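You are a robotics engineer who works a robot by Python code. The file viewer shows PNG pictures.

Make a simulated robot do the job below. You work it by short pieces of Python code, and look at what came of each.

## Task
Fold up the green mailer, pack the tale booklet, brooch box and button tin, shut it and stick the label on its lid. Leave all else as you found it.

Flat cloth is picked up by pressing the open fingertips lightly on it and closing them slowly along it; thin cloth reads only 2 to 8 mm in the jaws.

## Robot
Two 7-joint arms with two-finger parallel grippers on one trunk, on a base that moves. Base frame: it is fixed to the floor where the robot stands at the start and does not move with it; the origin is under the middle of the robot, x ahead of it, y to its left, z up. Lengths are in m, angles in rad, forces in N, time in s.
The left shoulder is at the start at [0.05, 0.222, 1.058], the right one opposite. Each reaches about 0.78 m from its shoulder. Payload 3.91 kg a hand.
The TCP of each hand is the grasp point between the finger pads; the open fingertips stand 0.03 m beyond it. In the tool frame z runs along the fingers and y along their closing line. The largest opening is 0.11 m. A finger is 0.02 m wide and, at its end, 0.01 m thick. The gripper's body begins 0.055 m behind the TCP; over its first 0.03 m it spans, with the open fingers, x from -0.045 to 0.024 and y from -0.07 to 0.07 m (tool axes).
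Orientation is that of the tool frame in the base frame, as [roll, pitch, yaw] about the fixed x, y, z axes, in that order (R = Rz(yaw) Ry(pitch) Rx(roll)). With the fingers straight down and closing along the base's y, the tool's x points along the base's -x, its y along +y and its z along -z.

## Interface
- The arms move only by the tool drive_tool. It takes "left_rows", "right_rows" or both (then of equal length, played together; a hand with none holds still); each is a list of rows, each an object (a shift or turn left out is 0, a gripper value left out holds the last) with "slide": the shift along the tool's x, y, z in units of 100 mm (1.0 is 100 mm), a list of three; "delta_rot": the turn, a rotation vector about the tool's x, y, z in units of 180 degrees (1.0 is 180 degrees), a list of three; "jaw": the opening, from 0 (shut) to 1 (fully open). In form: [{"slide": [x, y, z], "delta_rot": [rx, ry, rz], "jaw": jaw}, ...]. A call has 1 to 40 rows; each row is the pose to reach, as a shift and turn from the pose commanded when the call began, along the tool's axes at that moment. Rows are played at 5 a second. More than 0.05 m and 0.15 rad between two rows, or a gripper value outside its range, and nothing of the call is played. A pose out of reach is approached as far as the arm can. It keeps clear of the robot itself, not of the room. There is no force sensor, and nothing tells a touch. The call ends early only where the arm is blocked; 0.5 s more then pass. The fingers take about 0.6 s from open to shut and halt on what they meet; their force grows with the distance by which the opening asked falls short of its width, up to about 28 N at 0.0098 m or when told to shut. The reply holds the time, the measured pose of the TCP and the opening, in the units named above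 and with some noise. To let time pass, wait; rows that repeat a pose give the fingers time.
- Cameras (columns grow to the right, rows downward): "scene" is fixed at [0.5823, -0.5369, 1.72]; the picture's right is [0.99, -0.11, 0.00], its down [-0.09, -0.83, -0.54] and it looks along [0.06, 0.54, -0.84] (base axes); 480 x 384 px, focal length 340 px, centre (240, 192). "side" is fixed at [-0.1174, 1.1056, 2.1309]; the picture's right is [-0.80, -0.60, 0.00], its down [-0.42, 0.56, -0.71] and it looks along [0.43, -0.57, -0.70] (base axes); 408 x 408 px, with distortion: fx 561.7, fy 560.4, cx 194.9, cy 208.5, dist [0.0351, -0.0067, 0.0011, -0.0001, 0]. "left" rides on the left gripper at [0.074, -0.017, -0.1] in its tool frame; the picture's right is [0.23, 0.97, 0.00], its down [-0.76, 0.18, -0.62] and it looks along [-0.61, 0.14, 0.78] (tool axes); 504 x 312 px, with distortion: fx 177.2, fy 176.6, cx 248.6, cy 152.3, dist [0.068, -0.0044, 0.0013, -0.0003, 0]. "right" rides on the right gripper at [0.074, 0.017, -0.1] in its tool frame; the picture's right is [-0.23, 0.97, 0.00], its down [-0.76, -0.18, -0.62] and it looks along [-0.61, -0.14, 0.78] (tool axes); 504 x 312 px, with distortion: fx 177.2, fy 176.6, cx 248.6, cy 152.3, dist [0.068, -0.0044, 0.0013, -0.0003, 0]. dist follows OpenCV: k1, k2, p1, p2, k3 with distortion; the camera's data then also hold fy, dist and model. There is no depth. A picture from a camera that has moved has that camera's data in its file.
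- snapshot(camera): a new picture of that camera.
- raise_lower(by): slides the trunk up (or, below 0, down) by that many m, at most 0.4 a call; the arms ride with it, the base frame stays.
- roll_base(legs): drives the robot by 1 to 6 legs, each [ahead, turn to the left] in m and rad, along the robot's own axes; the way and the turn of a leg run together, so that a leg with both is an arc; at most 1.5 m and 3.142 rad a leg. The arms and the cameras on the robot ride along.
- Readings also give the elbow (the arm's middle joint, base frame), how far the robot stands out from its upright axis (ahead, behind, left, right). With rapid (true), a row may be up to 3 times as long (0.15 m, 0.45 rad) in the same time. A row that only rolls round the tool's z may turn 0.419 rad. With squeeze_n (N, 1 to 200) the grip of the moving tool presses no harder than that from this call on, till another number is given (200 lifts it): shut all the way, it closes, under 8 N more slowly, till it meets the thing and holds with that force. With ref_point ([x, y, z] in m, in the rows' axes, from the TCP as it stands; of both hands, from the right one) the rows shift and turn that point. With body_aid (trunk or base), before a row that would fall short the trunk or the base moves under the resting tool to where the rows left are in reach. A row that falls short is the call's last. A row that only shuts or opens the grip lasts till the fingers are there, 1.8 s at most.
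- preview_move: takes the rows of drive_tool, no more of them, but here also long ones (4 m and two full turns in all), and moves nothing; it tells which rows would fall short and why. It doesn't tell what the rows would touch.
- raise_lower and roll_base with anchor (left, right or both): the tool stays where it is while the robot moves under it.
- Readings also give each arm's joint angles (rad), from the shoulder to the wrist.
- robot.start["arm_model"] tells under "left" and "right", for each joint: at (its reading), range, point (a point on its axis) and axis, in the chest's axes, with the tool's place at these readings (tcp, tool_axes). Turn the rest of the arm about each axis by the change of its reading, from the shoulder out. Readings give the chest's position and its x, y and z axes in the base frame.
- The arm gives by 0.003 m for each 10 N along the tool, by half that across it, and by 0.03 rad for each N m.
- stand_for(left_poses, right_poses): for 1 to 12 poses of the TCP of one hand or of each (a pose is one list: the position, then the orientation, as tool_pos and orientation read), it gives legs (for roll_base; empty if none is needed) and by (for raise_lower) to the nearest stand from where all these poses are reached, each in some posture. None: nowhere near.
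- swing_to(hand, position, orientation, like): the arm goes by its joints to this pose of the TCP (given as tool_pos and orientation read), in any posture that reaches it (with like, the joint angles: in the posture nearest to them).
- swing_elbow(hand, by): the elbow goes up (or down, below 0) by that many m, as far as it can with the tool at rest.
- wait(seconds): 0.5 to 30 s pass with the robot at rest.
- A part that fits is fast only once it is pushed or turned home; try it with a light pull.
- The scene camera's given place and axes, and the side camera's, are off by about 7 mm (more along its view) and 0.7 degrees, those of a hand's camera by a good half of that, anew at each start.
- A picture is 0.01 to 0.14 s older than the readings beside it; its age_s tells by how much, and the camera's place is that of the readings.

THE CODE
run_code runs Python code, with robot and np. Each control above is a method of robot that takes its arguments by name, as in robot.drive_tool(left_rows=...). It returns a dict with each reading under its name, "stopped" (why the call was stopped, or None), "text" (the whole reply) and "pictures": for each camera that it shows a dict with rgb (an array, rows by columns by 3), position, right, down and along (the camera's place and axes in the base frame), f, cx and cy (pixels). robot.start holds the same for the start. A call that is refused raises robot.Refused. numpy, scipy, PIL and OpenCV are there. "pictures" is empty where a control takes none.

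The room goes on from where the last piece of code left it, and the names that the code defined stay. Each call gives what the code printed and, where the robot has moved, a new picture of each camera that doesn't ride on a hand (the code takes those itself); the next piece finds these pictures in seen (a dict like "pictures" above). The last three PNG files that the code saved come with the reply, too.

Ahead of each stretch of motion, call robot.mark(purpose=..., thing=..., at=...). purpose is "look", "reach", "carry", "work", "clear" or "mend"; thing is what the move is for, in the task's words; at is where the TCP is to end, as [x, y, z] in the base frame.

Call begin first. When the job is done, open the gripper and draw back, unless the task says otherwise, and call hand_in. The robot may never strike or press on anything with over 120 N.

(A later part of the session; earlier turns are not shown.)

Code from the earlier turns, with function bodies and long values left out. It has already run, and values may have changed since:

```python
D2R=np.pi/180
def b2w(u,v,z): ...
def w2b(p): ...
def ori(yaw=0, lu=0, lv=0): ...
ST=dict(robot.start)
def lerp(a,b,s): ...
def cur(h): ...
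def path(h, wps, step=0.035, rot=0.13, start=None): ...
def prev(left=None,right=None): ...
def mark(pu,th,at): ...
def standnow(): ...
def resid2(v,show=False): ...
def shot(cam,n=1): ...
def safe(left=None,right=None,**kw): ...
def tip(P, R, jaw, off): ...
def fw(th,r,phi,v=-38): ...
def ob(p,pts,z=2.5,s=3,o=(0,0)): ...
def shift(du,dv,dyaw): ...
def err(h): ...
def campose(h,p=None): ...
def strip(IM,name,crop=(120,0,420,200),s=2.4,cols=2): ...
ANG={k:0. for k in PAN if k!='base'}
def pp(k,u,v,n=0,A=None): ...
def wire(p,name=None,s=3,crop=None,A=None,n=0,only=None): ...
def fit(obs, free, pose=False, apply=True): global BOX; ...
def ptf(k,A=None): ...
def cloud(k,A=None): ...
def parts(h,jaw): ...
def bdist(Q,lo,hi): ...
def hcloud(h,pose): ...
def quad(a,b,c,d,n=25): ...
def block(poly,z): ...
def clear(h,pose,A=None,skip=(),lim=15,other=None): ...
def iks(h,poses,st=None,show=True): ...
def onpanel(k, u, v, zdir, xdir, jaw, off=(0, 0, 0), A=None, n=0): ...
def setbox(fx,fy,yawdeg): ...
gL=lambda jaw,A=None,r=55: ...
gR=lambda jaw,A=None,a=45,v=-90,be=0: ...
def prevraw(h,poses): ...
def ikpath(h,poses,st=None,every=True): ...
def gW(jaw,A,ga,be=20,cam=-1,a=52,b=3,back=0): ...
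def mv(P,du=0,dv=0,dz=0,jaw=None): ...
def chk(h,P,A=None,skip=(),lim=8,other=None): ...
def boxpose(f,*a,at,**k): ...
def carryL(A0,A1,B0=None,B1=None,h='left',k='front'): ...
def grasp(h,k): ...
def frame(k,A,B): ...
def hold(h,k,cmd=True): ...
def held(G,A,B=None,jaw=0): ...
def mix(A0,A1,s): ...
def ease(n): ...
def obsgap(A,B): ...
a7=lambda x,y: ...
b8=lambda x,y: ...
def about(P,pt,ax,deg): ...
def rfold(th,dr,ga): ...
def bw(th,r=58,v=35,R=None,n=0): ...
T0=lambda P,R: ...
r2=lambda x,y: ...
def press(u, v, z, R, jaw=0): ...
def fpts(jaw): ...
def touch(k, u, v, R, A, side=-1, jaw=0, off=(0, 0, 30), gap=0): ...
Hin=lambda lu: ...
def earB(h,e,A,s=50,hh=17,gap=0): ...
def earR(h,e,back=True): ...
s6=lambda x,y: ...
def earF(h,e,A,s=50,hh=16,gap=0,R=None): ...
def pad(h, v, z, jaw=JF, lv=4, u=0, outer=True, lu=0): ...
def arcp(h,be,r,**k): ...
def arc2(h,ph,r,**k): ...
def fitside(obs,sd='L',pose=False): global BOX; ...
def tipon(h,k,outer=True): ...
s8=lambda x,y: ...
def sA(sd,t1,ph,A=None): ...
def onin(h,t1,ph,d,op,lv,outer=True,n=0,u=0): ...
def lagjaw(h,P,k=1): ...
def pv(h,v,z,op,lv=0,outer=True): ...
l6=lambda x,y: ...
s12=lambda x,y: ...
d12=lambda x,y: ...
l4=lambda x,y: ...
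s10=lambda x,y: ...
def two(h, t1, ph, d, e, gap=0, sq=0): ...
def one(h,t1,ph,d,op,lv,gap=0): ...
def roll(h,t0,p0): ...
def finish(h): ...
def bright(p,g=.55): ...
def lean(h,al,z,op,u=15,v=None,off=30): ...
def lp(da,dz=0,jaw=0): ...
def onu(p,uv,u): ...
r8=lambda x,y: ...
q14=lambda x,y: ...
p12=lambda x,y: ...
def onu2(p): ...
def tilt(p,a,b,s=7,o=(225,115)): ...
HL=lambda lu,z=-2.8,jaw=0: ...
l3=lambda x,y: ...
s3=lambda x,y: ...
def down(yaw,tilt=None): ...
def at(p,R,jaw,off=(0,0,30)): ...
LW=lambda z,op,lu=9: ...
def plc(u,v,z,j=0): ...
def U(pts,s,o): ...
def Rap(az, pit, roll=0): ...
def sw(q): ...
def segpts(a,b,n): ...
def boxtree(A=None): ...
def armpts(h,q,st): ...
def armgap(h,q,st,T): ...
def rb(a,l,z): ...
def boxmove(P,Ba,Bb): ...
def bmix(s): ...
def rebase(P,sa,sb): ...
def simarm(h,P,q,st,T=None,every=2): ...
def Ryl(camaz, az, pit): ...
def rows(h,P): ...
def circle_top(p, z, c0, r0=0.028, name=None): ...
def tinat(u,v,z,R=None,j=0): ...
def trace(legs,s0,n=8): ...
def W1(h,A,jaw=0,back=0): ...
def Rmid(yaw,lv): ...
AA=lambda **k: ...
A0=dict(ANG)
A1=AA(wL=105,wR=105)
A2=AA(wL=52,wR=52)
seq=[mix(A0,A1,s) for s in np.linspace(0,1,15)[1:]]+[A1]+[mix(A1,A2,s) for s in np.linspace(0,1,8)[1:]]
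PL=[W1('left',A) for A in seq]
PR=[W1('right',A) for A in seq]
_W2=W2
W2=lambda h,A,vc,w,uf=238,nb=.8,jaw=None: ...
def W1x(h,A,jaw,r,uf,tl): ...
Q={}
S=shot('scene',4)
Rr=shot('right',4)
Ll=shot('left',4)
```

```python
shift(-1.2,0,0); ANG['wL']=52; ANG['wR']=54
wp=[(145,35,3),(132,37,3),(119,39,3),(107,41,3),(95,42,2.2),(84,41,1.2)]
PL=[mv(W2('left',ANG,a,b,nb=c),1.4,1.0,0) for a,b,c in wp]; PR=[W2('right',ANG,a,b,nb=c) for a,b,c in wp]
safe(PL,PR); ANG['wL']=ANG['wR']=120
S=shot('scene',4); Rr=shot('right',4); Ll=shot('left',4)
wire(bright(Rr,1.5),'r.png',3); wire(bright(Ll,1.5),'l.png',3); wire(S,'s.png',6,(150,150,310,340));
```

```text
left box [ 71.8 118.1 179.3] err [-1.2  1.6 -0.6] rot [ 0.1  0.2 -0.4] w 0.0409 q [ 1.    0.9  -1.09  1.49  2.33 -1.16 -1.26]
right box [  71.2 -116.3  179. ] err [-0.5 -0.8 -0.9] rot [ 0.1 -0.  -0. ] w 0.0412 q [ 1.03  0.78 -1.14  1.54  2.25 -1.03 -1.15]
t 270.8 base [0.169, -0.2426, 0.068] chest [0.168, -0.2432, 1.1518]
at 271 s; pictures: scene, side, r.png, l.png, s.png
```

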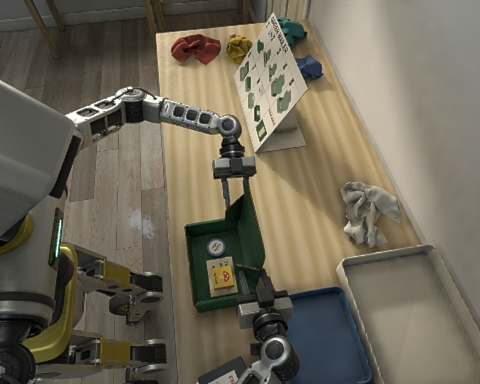

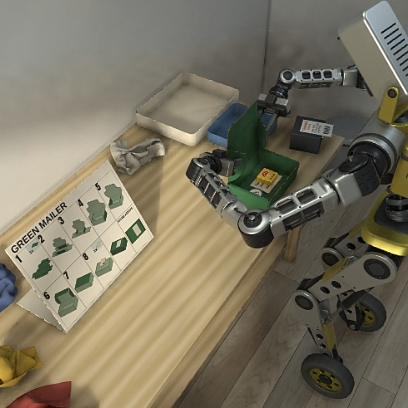

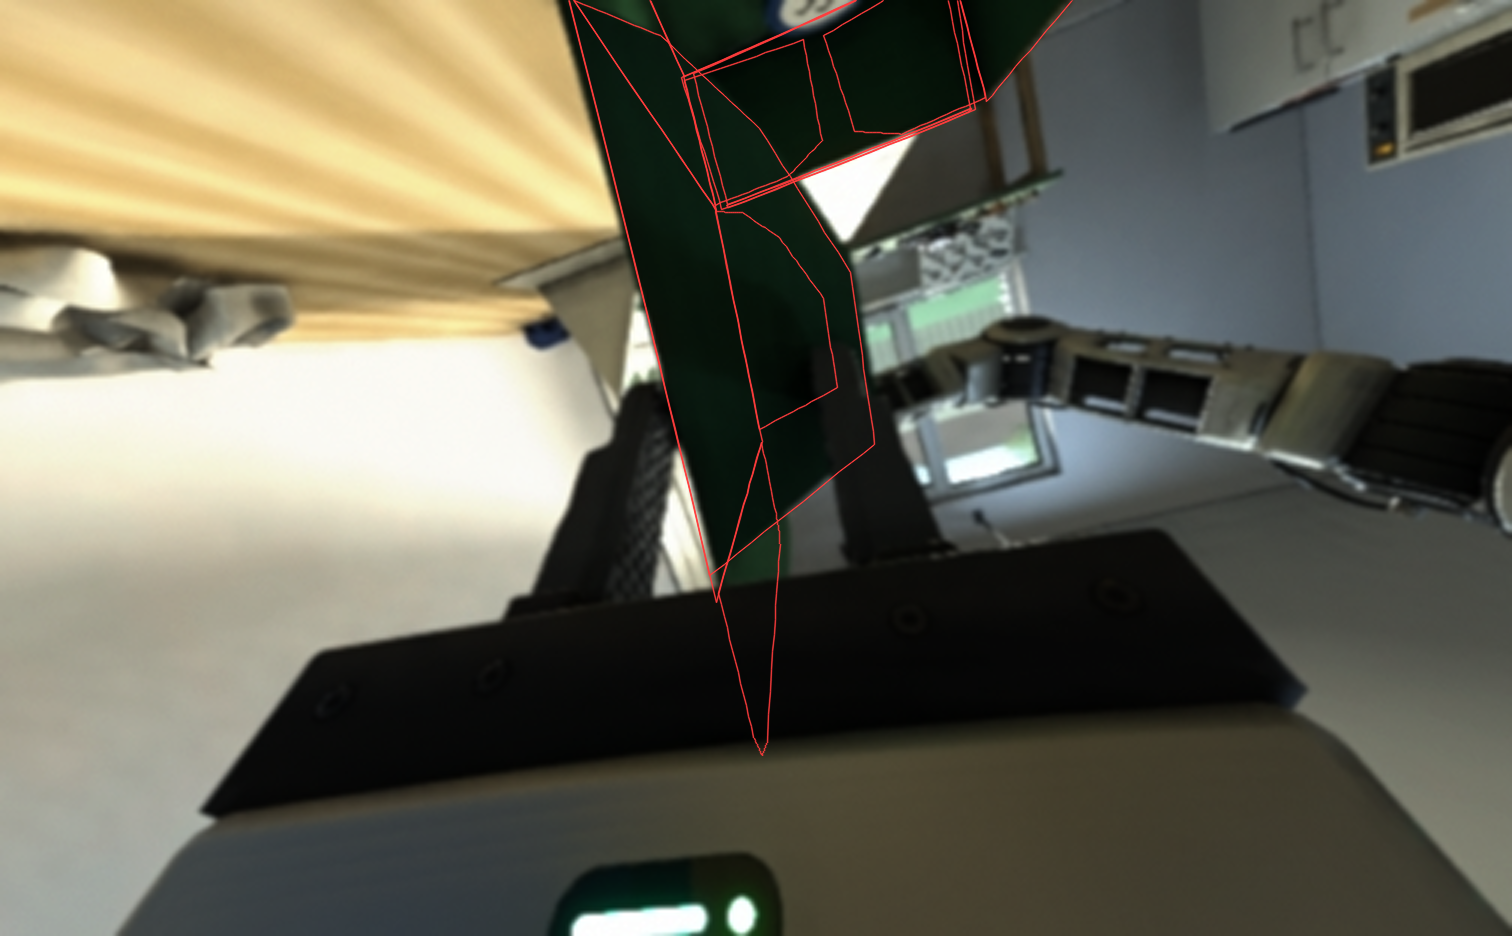

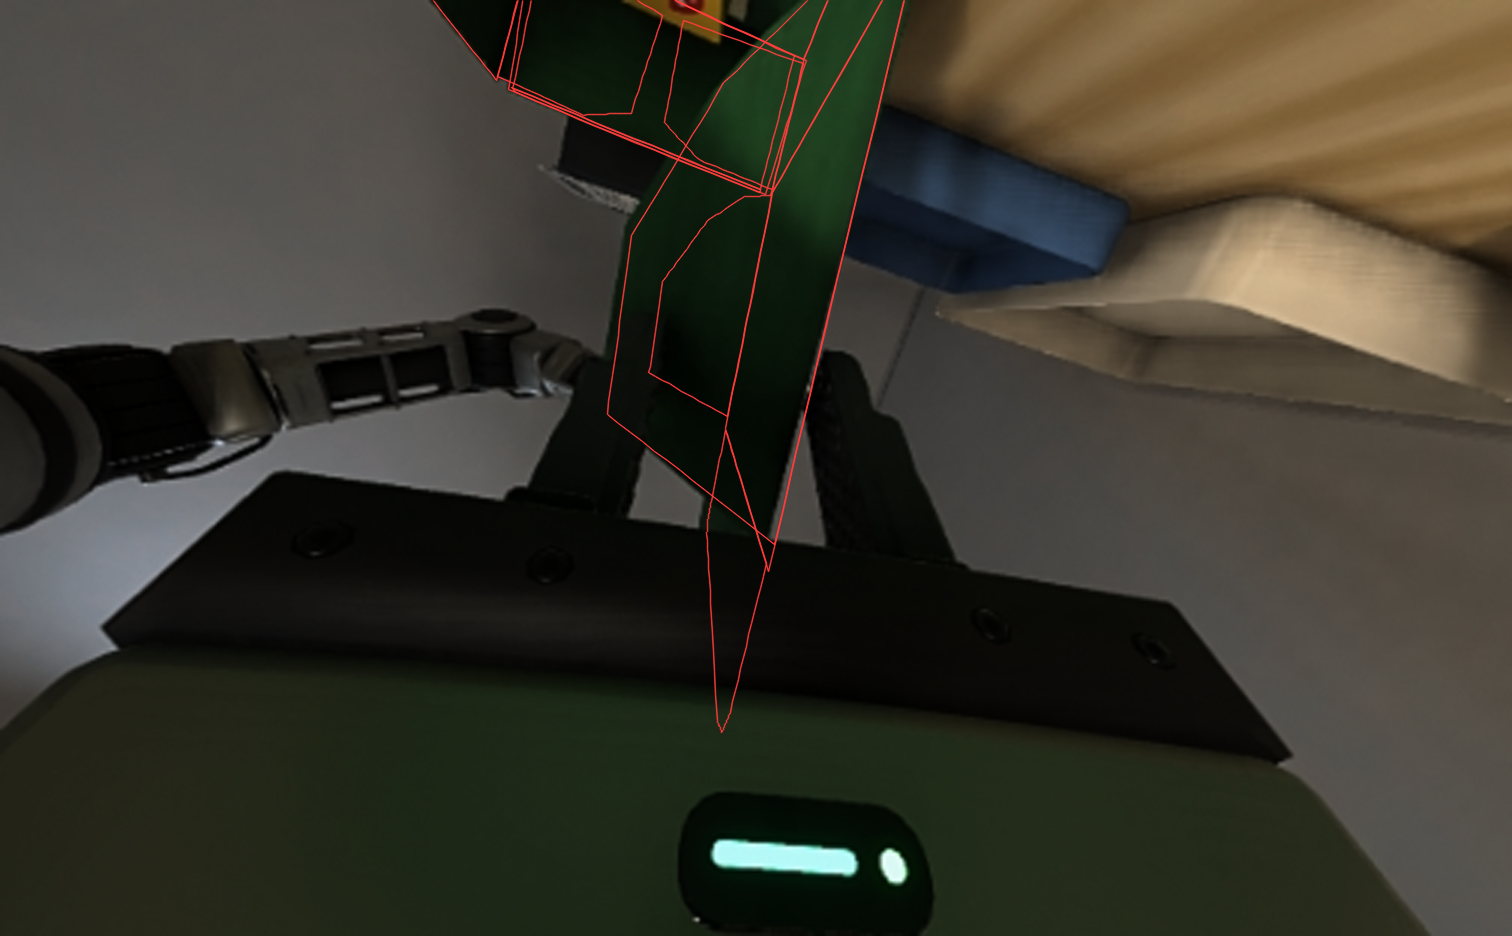

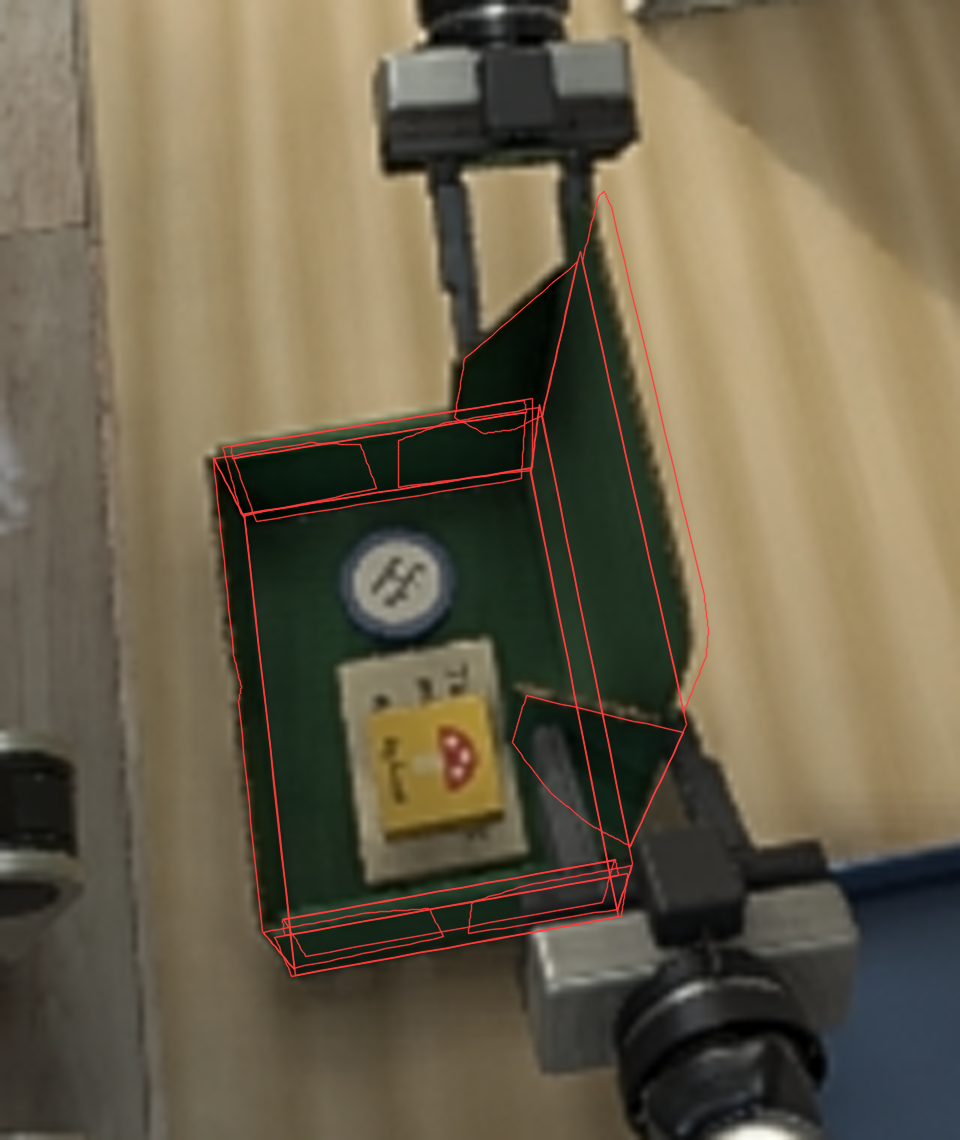

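```python
shift(-1.2,.7,0); ANG['lid']=-1.8
wp=[(76,37,.8),(69,30,.5),(64,22,.3),(61,14,.2),(59.5,7,0),(59,4.6,0)]
PL=[mv(W2('left',ANG,a,b,nb=c),1.2,0,.5) for a,b,c in wp]; PR=[mv(W2('right',ANG,a,b,nb=c),.3,0,.7) for a,b,c in wp]
PL[-1]=PL[-1][:2]+(0,); PR[-1]=PR[-1][:2]+(0,)
safe(lagjaw('left',PL),lagjaw('right',PR)); ANG['wL']=ANG['wR']=178
S=shot('scene',4); Rr=shot('right',4); Ll=shot('left',4)
wire(bright(Rr,1.5),'r.png',3); wire(bright(Ll,1.5),'l.png',3); wire(S,'s.png',6,(150,150,310,340));
```

```text
left box [ 88.   92.2 179.3] err [0.3 1.7 0.6] rot [-0.2  0.3 -0.7] w 0.0079 q [ 1.01  0.82 -1.09  1.44  2.29 -1.14 -1.25]
right box [ 87.7 -90.8 179.3] err [ 0.9 -0.4  0.4] rot [-0.1  0.3  0.4] w 0.0087 q [ 1.05  0.7  -1.15  1.47  2.21 -1.02 -1.14]
t 277.5 base [0.169, -0.2426, 0.068] chest [0.1678, -0.2433, 1.1518]
at 278 s; pictures: scene, side, r.png, l.png, s.png
```

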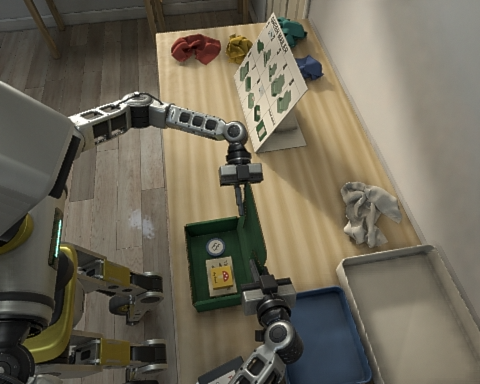

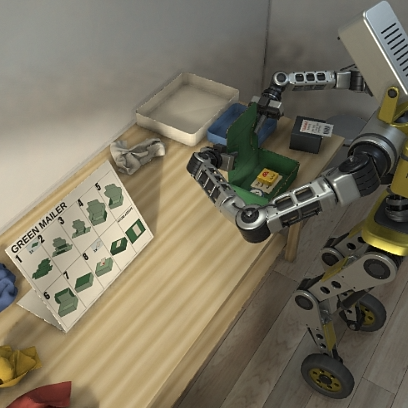

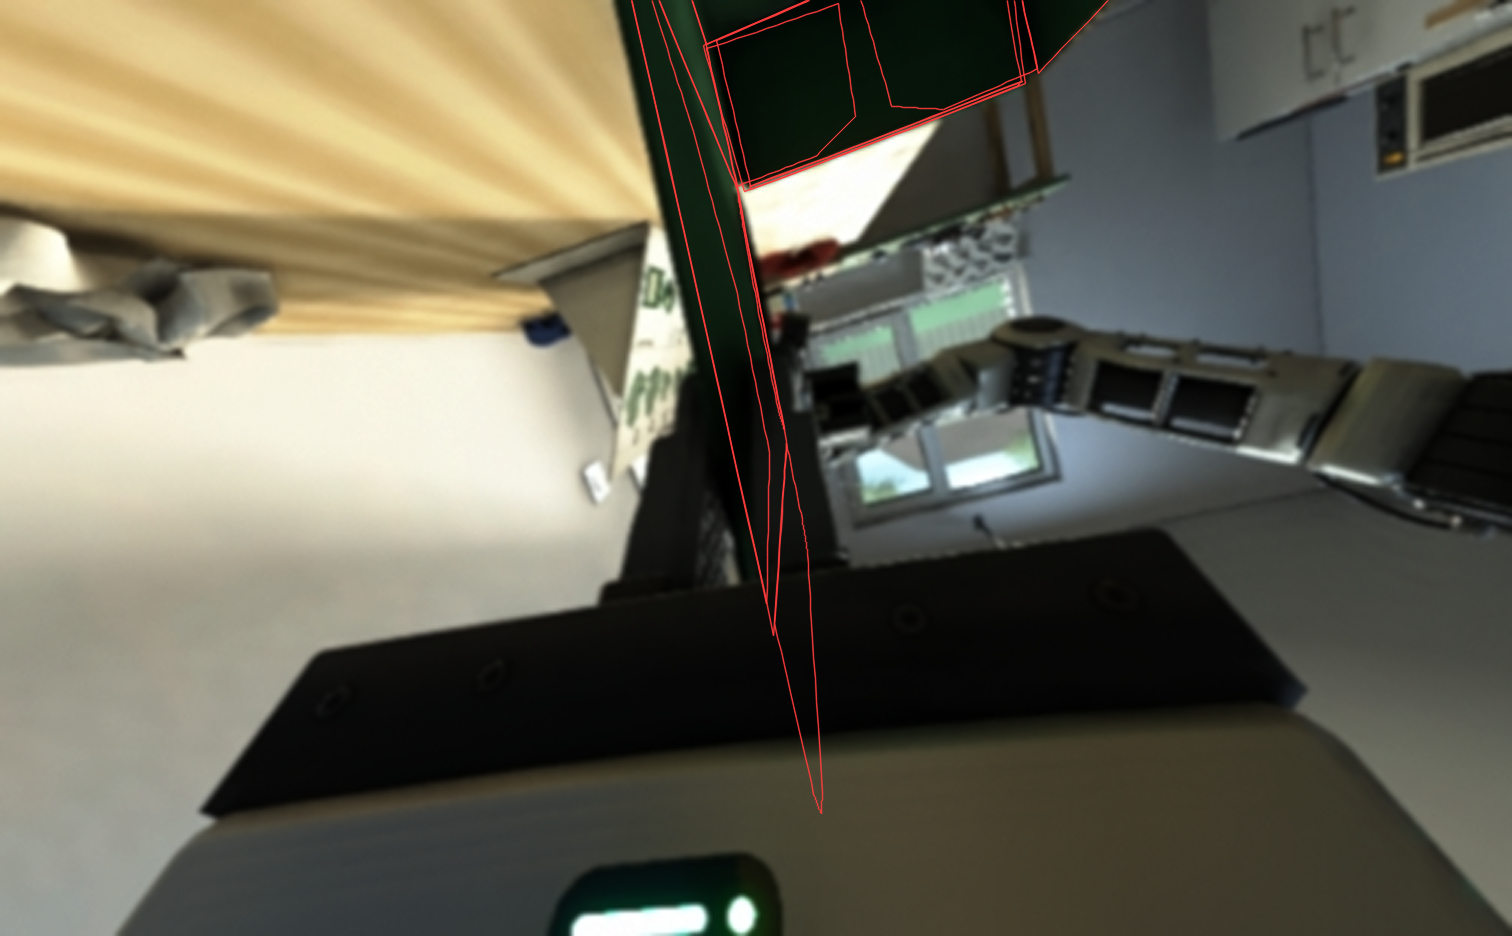

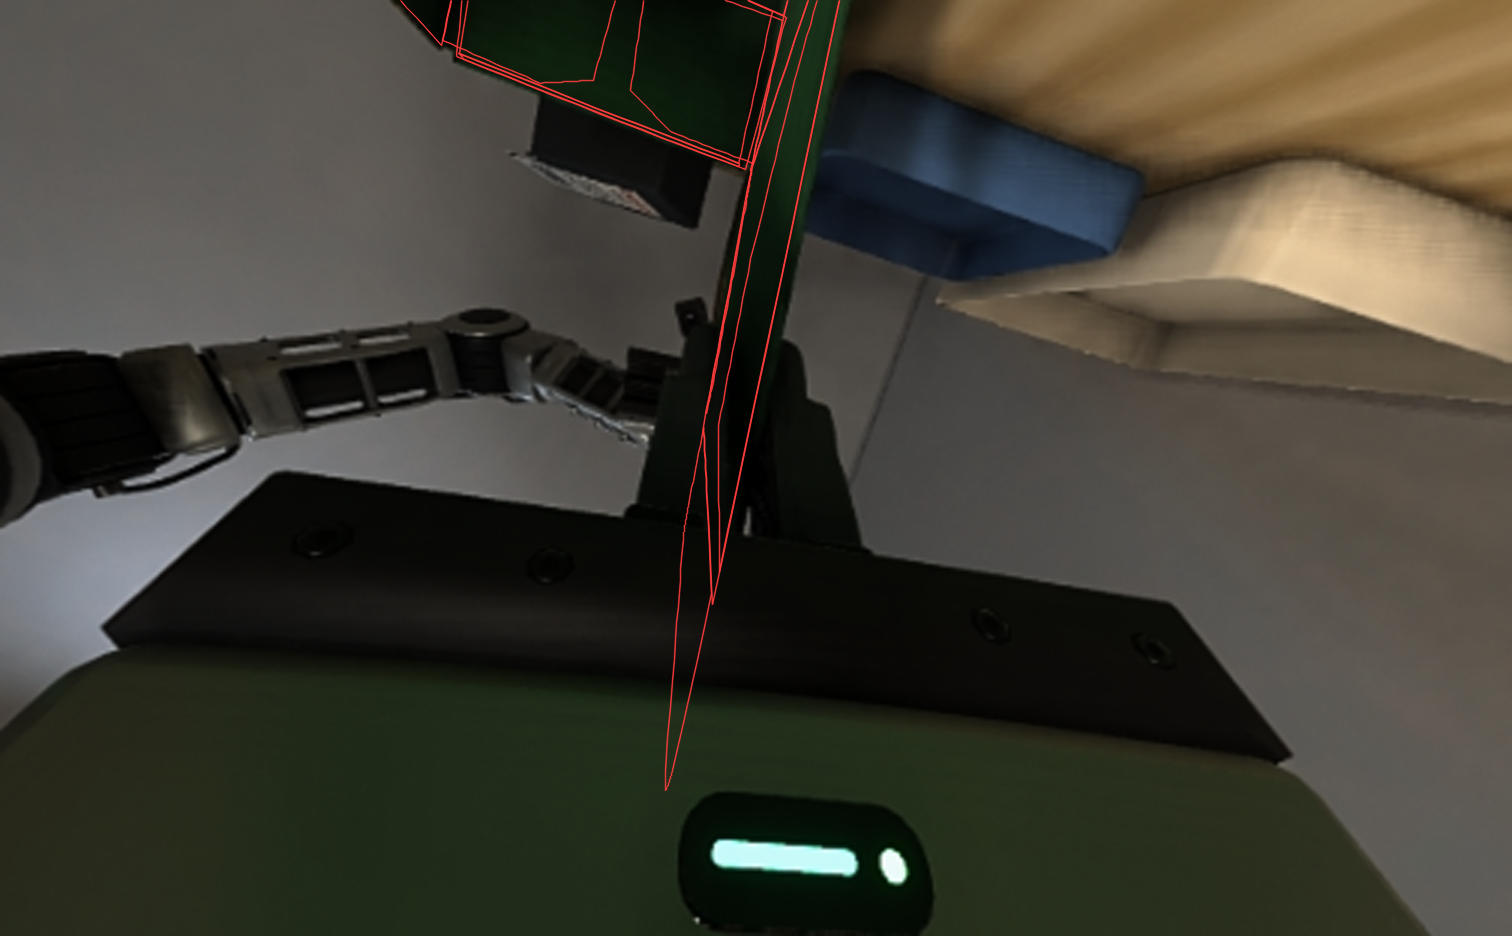

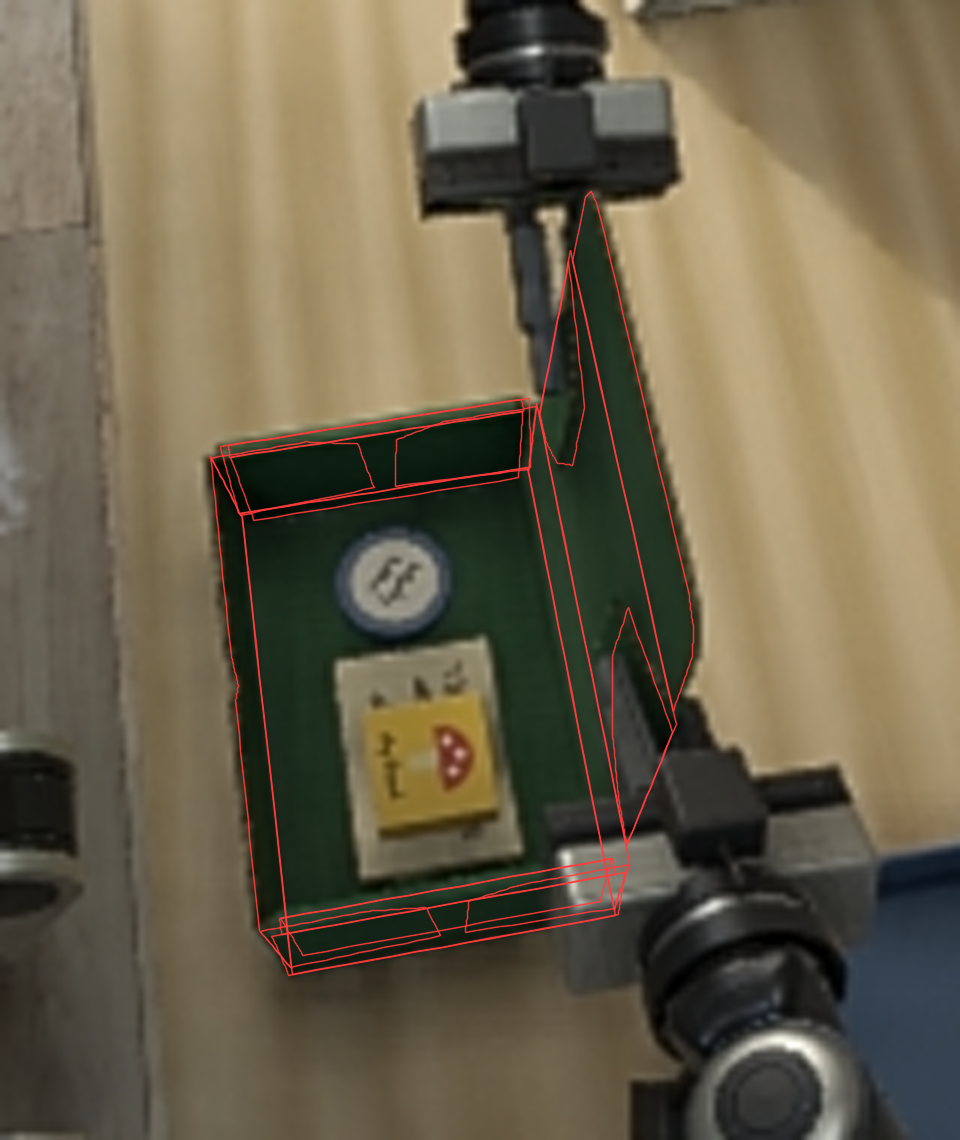

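```python
ANG['wL']=172; ANG['wR']=172; ANG['lid']=-2.2
wp=[(62,15,.5),(68,27,1),(80,38,2),(97,42,3),(116,42,3),(140,40,3)]
PR=[mv(W2('right',ANG,a,b,nb=c),.3,0,.7) for a,b,c in wp]
def TK(A,r=43,v=20,gap=0,ln=None):
    al=180-A['back']-A['lid']; al=180-al; al=A['back']+A['lid']; al=180-al if al>90 else al
    ph=(180-(A['back']+A['lid']))-A['tuck']   # direction of the tuck above the horizontal, pointing at the robot
    ln=np.interp(ph,[-88,-40,10,95],[19,8,0,-6]) if ln is None else ln
    return touch('tuck',289+r,v,ori(90,ln,0),A,-1,gap=gap)
A=AA(wR=95); T0_=TK(A,gap=10); print(w2b(T0_[0]))
e=PR[-1]
PR2=path('right',[(b2w(112,-165,240),lerp(e,T0_,.3)[1],.15,.035),(b2w(135,-90,300),lerp(e,T0_,.7)[1],0,.04),(mv(T0_,10,-25,8)[0],T0_[1],0,.04),T0_+(.02,)],start=e,rot=.147)
print(len(PR2)); chk('right',PR2,A,lim=10,other=[cur('left')]); q=simarm('right',PR2,np.array(ST['right_joint angles']),standnow(),T=boxtree(A),every=4)
mark('reach','tuck flap',T0_[0]); safe(None,PR+PR2); ANG['wR']=95
S=shot('scene',4); Rr=shot('right',4); Ll=shot('left',4)
wire(bright(Rr,1.5),'r.png',3); wire(bright(Ll,1.5),'l.png',3); wire(S,'s.png',6,(150,150,310,340));
```

```text
[120.0259  20.     286.8378]
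10
0 [ 0.664 -0.347  0.984] [ 1.11  0.84 -1.09  1.48  2.17 -1.22 -1.1 ] 0.0 elb [ 0.44 -0.66  1.07] d 0.460 arm box/card 185 711 hand card 557 xmax 0.746 zmin 0.944
4 [ 0.701 -0.286  1.063] [ 1.58  0.45 -1.3   1.2   1.89 -1.58 -0.76] 0.0 elb [ 0.52 -0.56  1.16] d 0.506 arm box/card 161 601 hand card 513 xmax 0.782 zmin 1.031
8 [ 0.691 -0.172  1.072] [ 1.82 -0.17 -1.66  0.62  1.89 -1.77 -0.77] 0.0 elb [ 0.51 -0.37  1.22] d 0.570 arm box/card 149 439 hand card 400 xmax 0.771 zmin 1.041
9 [ 0.683 -0.156  1.067] [ 1.81 -0.2  -1.67  0.61  1.9  -1.75 -0.75] 0.0 elb [ 0.51 -0.36  1.22] d 0.571 arm box/card 146 426 hand card 386 xmax 0.764 zmin 1.036
left box [ 86.7  90.9 178.4] err [-1.   0.5 -0.3] rot [-0.4  0.2 -0.5] w 0.0079 q [ 1.02  0.82 -1.09  1.45  2.29 -1.13 -1.24]
right box [120.7  21.6 287.3] err [0.7 1.6 0.5] rot [-0.1 -0.1  0.1] w 0.0001 q [ 1.78 -0.22 -1.54  0.57  1.77 -1.8  -0.75]
t 281.2 base [0.169, -0.2426, 0.068] chest [0.1667, -0.2433, 1.1472]
at 281 s; pictures: scene, side, r.png, l.png, s.png
```

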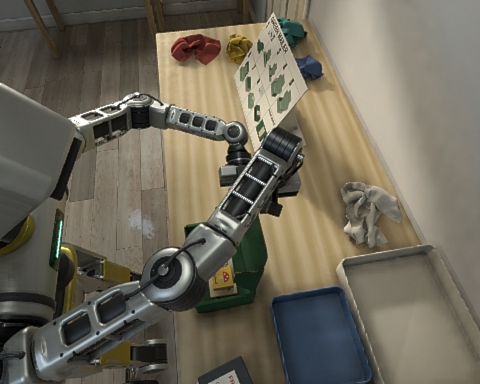

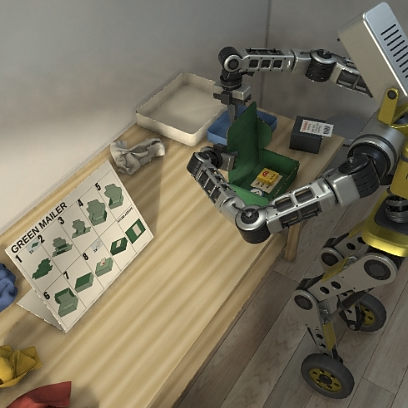

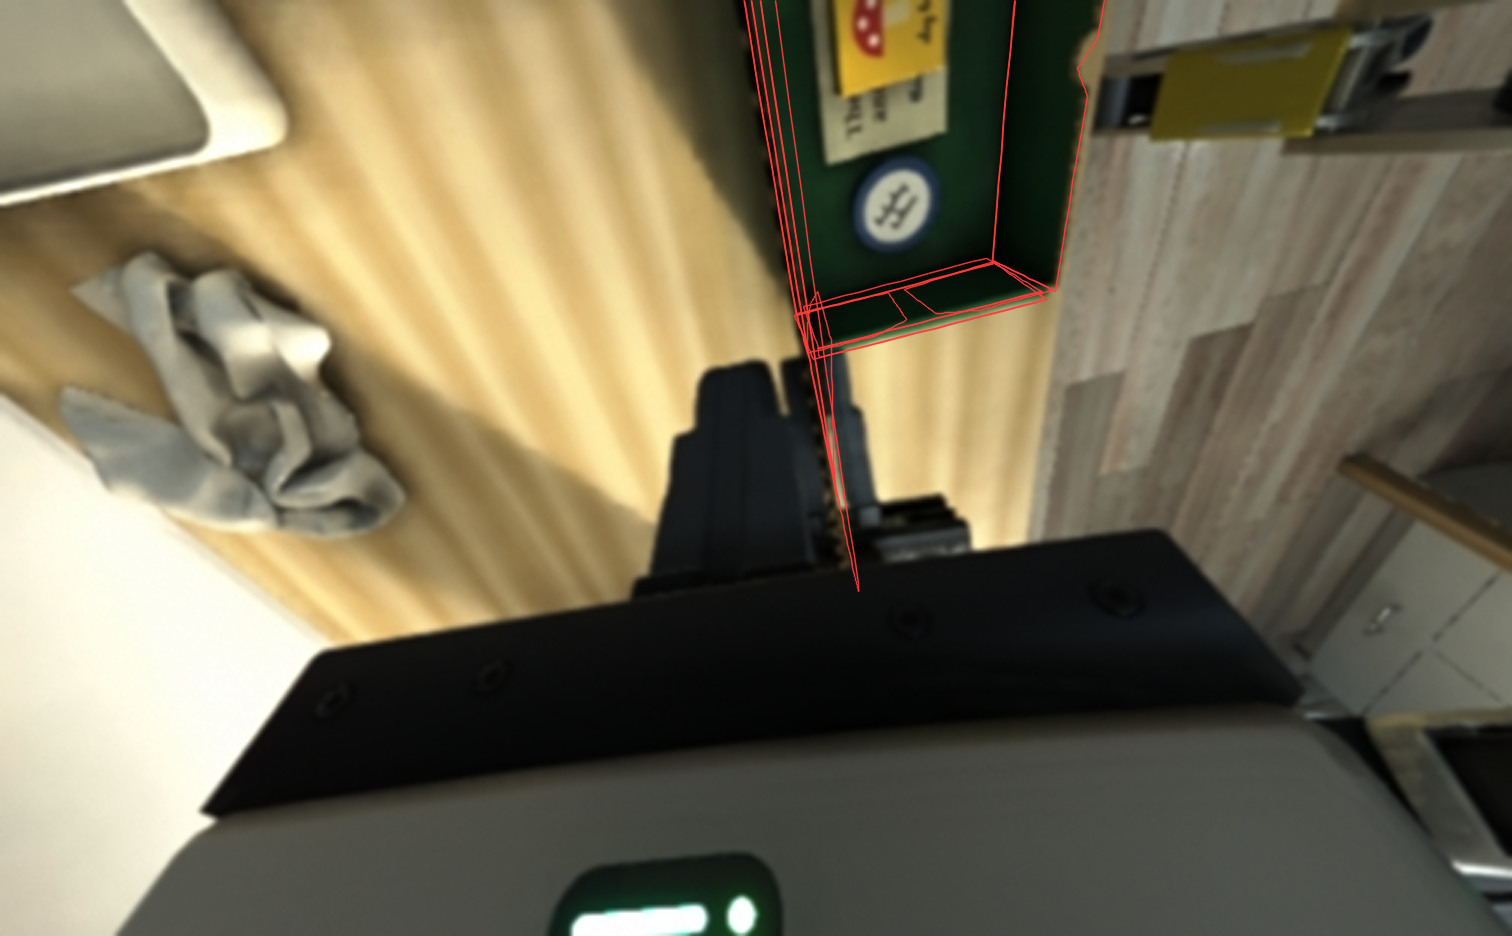

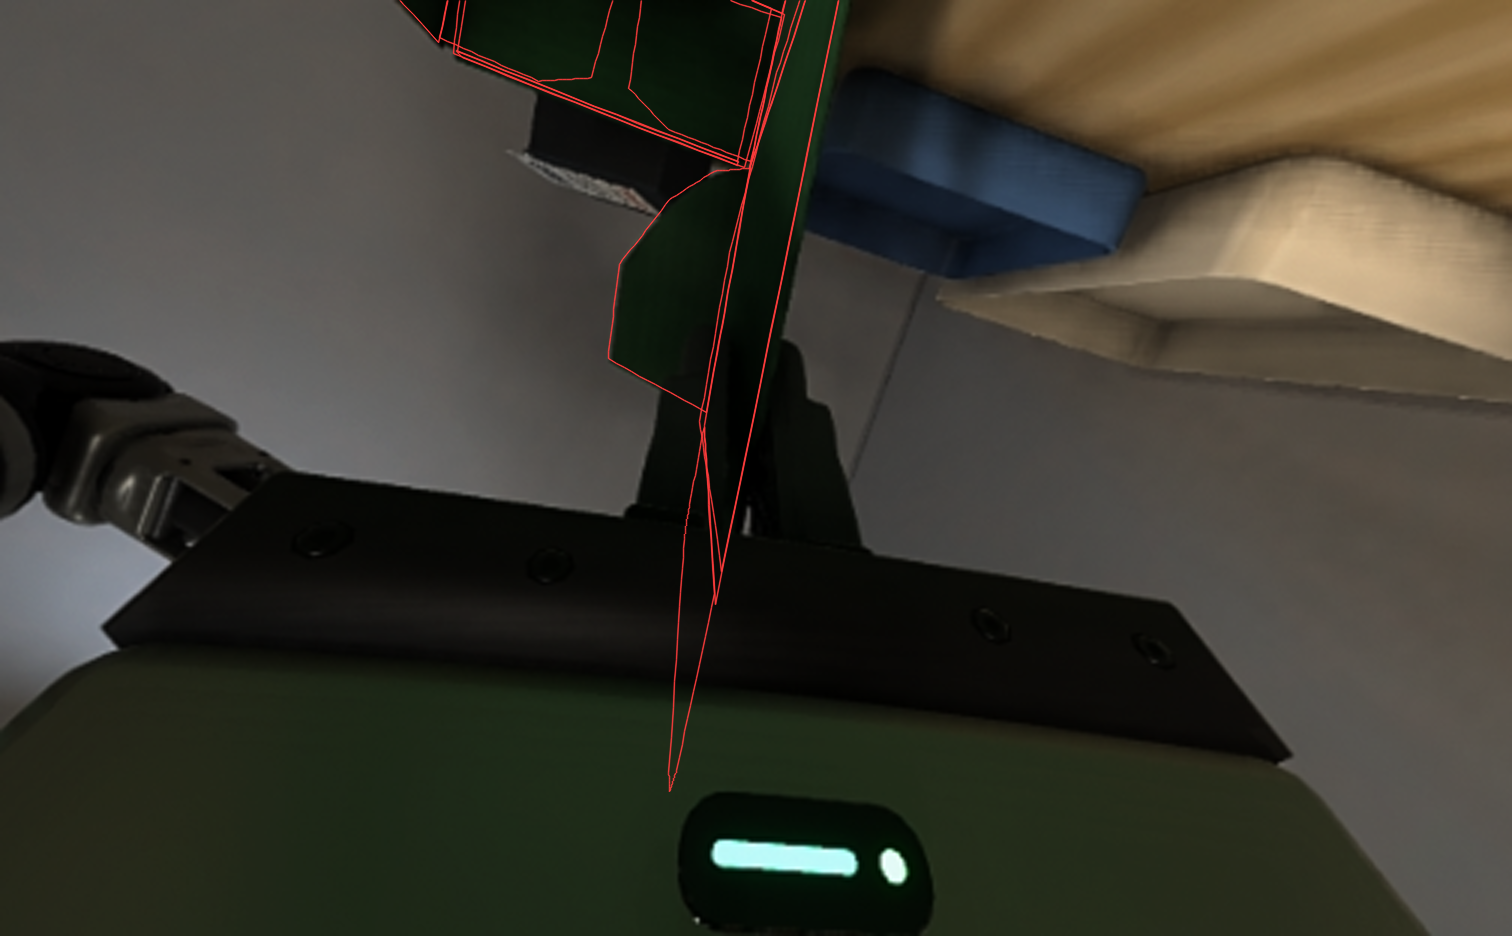

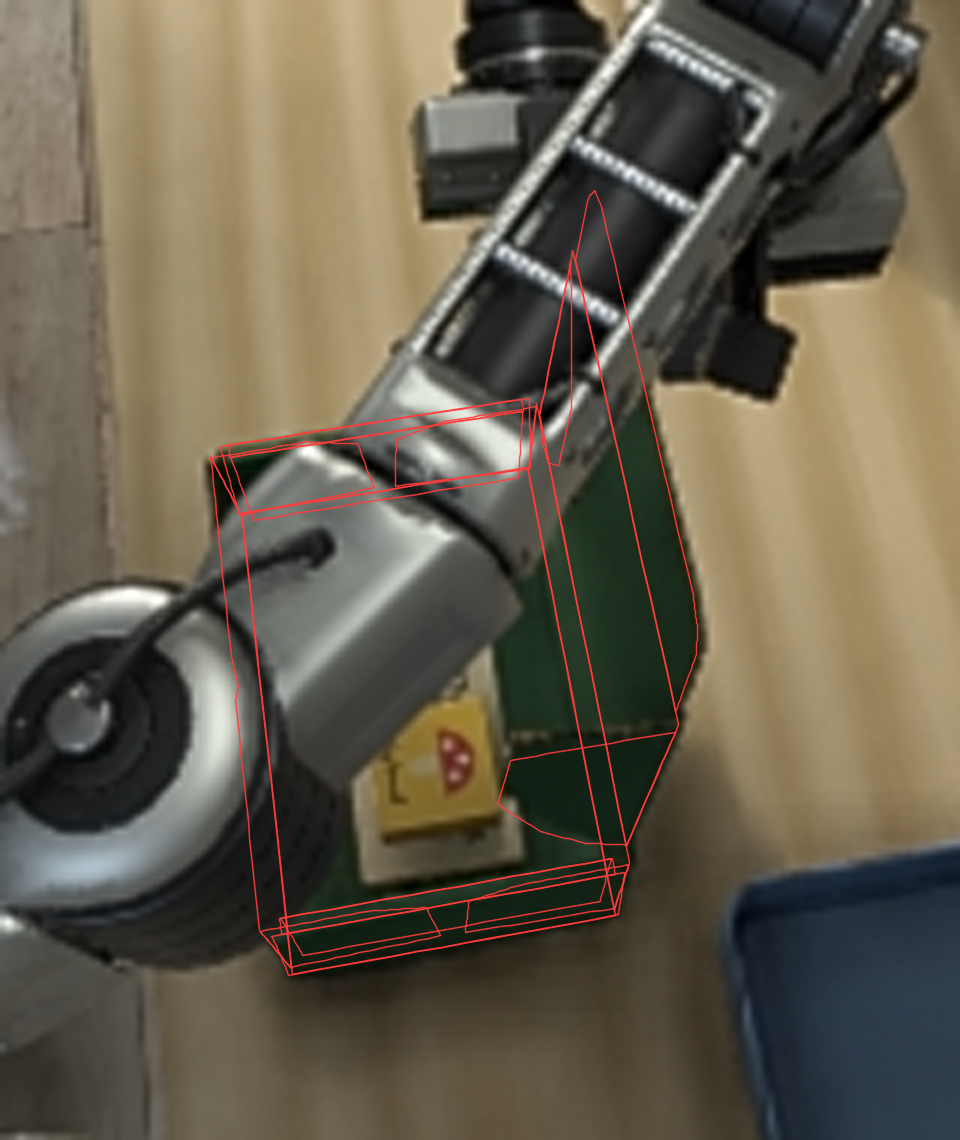

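```python
shift(1.0,0,0); ANG['wR']=100; ANG['lid']=-2.3
GL=hold('left','lid'); a0=180-ANG['back']-ANG['lid']; print(a0)
def AL(al,tu): return AA(lid=180-ANG['back']-al,tuck=tu)
key=np.array([[a0,0],[89,28],[78,58],[62,86],[46,101]]); s_=np.r_[0,np.cumsum([4,4,4,3])]
seq=[AL(np.interp(t,s_,key[:,0]),np.interp(t,s_,key[:,1])) for t in range(0,s_[-1]+1)]
PL=[mv(held(GL,A),0,0,min(1.2,i*.3)) for i,A in enumerate(seq)]; PR=[TK(A) for A in seq]
for A,a,b in zip(seq,PL,PR): print(round(180-A['back']-A['lid']),round(A['tuck']),w2b(b[0]).round(),clear('right',b,A,('tuck',),12,a),clear('left',a,A,('lid','wL'),9))
fut=[AL(al,101) for al in(40,34,28,24,21,19)]
for A in fut:
    a=held(GL,A); b=TK(A); print(round(180-A['back']-A['lid']),w2b(b[0]).round(),clear('right',b,A,('tuck',),12,a),clear('left',a,A,('lid','wL'),12),'tip',pp('tuck',354,0,0,A).round(1))
prev(PL+[held(GL,A) for A in fut],PR+[TK(A) for A in fut])
```

```text
95.8
96 0 [111.  20. 288.] [] []
94 7 [ 99.  20. 290.] [] []
92 14 [ 87.  20. 291.] [] []
91 21 [ 75.  20. 290.] [] []
89 28 [ 63.  20. 288.] [] []
86 36 [ 48.  20. 284.] [] []
84 43 [ 34.  20. 279.] [] []
81 50 [ 21.  20. 271.] [] []
78 58 [  9.  20. 262.] [] []
74 65 [ -4.  20. 251.] [] []
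70 72 [-15.  20. 238.] [] []
66 79 [-25.  20. 227.] [] []
62 86 [-33.  20. 216.] [] []
57 91 [-43.  20. 203.] [] []
51 96 [-51.  20. 189.] [] []
46 101 [-58.  20. 175.] [] []
40 [-66.  20. 161.] [] [] tip [-63.5   0.  108.8]
34 [-72.  20. 146.] [] [] tip [-66.5   0.   93.8]
28 [-77.  20. 131.] [] [] tip [-67.8   0.   78.6]
24 [-80.  20. 120.] [] [] tip [-67.8   0.   68.4]
21 [-81.  20. 113.] ['f+/front 9', 'g-/lid 11'] [] tip [-67.4   0.   60.8]
19 [-82.  20. 107.] ['f+/front 4', 'f-/front 10', 'g-/lid 11'] [] tip [-66.8   0.   55.7]
every row is in reach
at 281 s; pictures: scene, side
```

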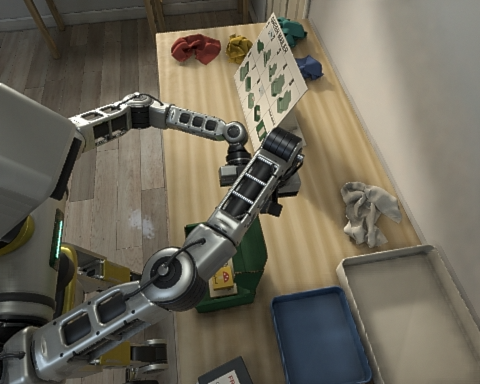

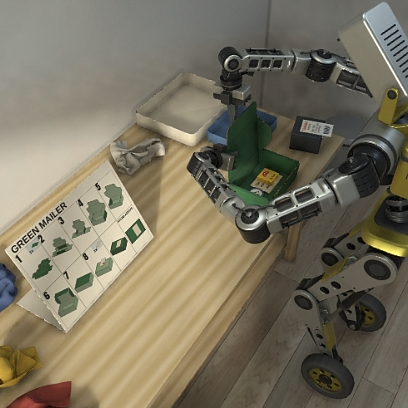

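```python
mark('work','lid and tuck flap',TK(fut[-1])[0]); safe(PL[:9],PR[:9]); ANG.update(seq[8])
S=shot('scene',3); Rr=shot('right',3); Ll=shot('left',3)
wire(bright(Rr,1.5),'r.png',3); wire(bright(Ll,1.5),'l.png',3); wire(S,'s.png',6,(150,150,310,340));
```

```text
left box [ 50.   90.7 173.7] err [-4.1  0.3 -3.9] rot [ 0.2 -0.2 -0.9] w 0.0092 q [ 0.88  0.96 -1.04  1.73  2.21 -0.89 -1.44]
right box [ 11.6  20.9 264.2] err [2.2 0.9 1.9] rot [ 0.3 -0.2 -0.2] w 0.0001 q [ 1.78  0.08 -1.55  1.46  1.78 -1.63 -0.18]
t 283.5 base [0.1691, -0.2426, 0.068] chest [0.1678, -0.2436, 1.1509]
at 283 s; pictures: scene, side, r.png, l.png, s.png
```

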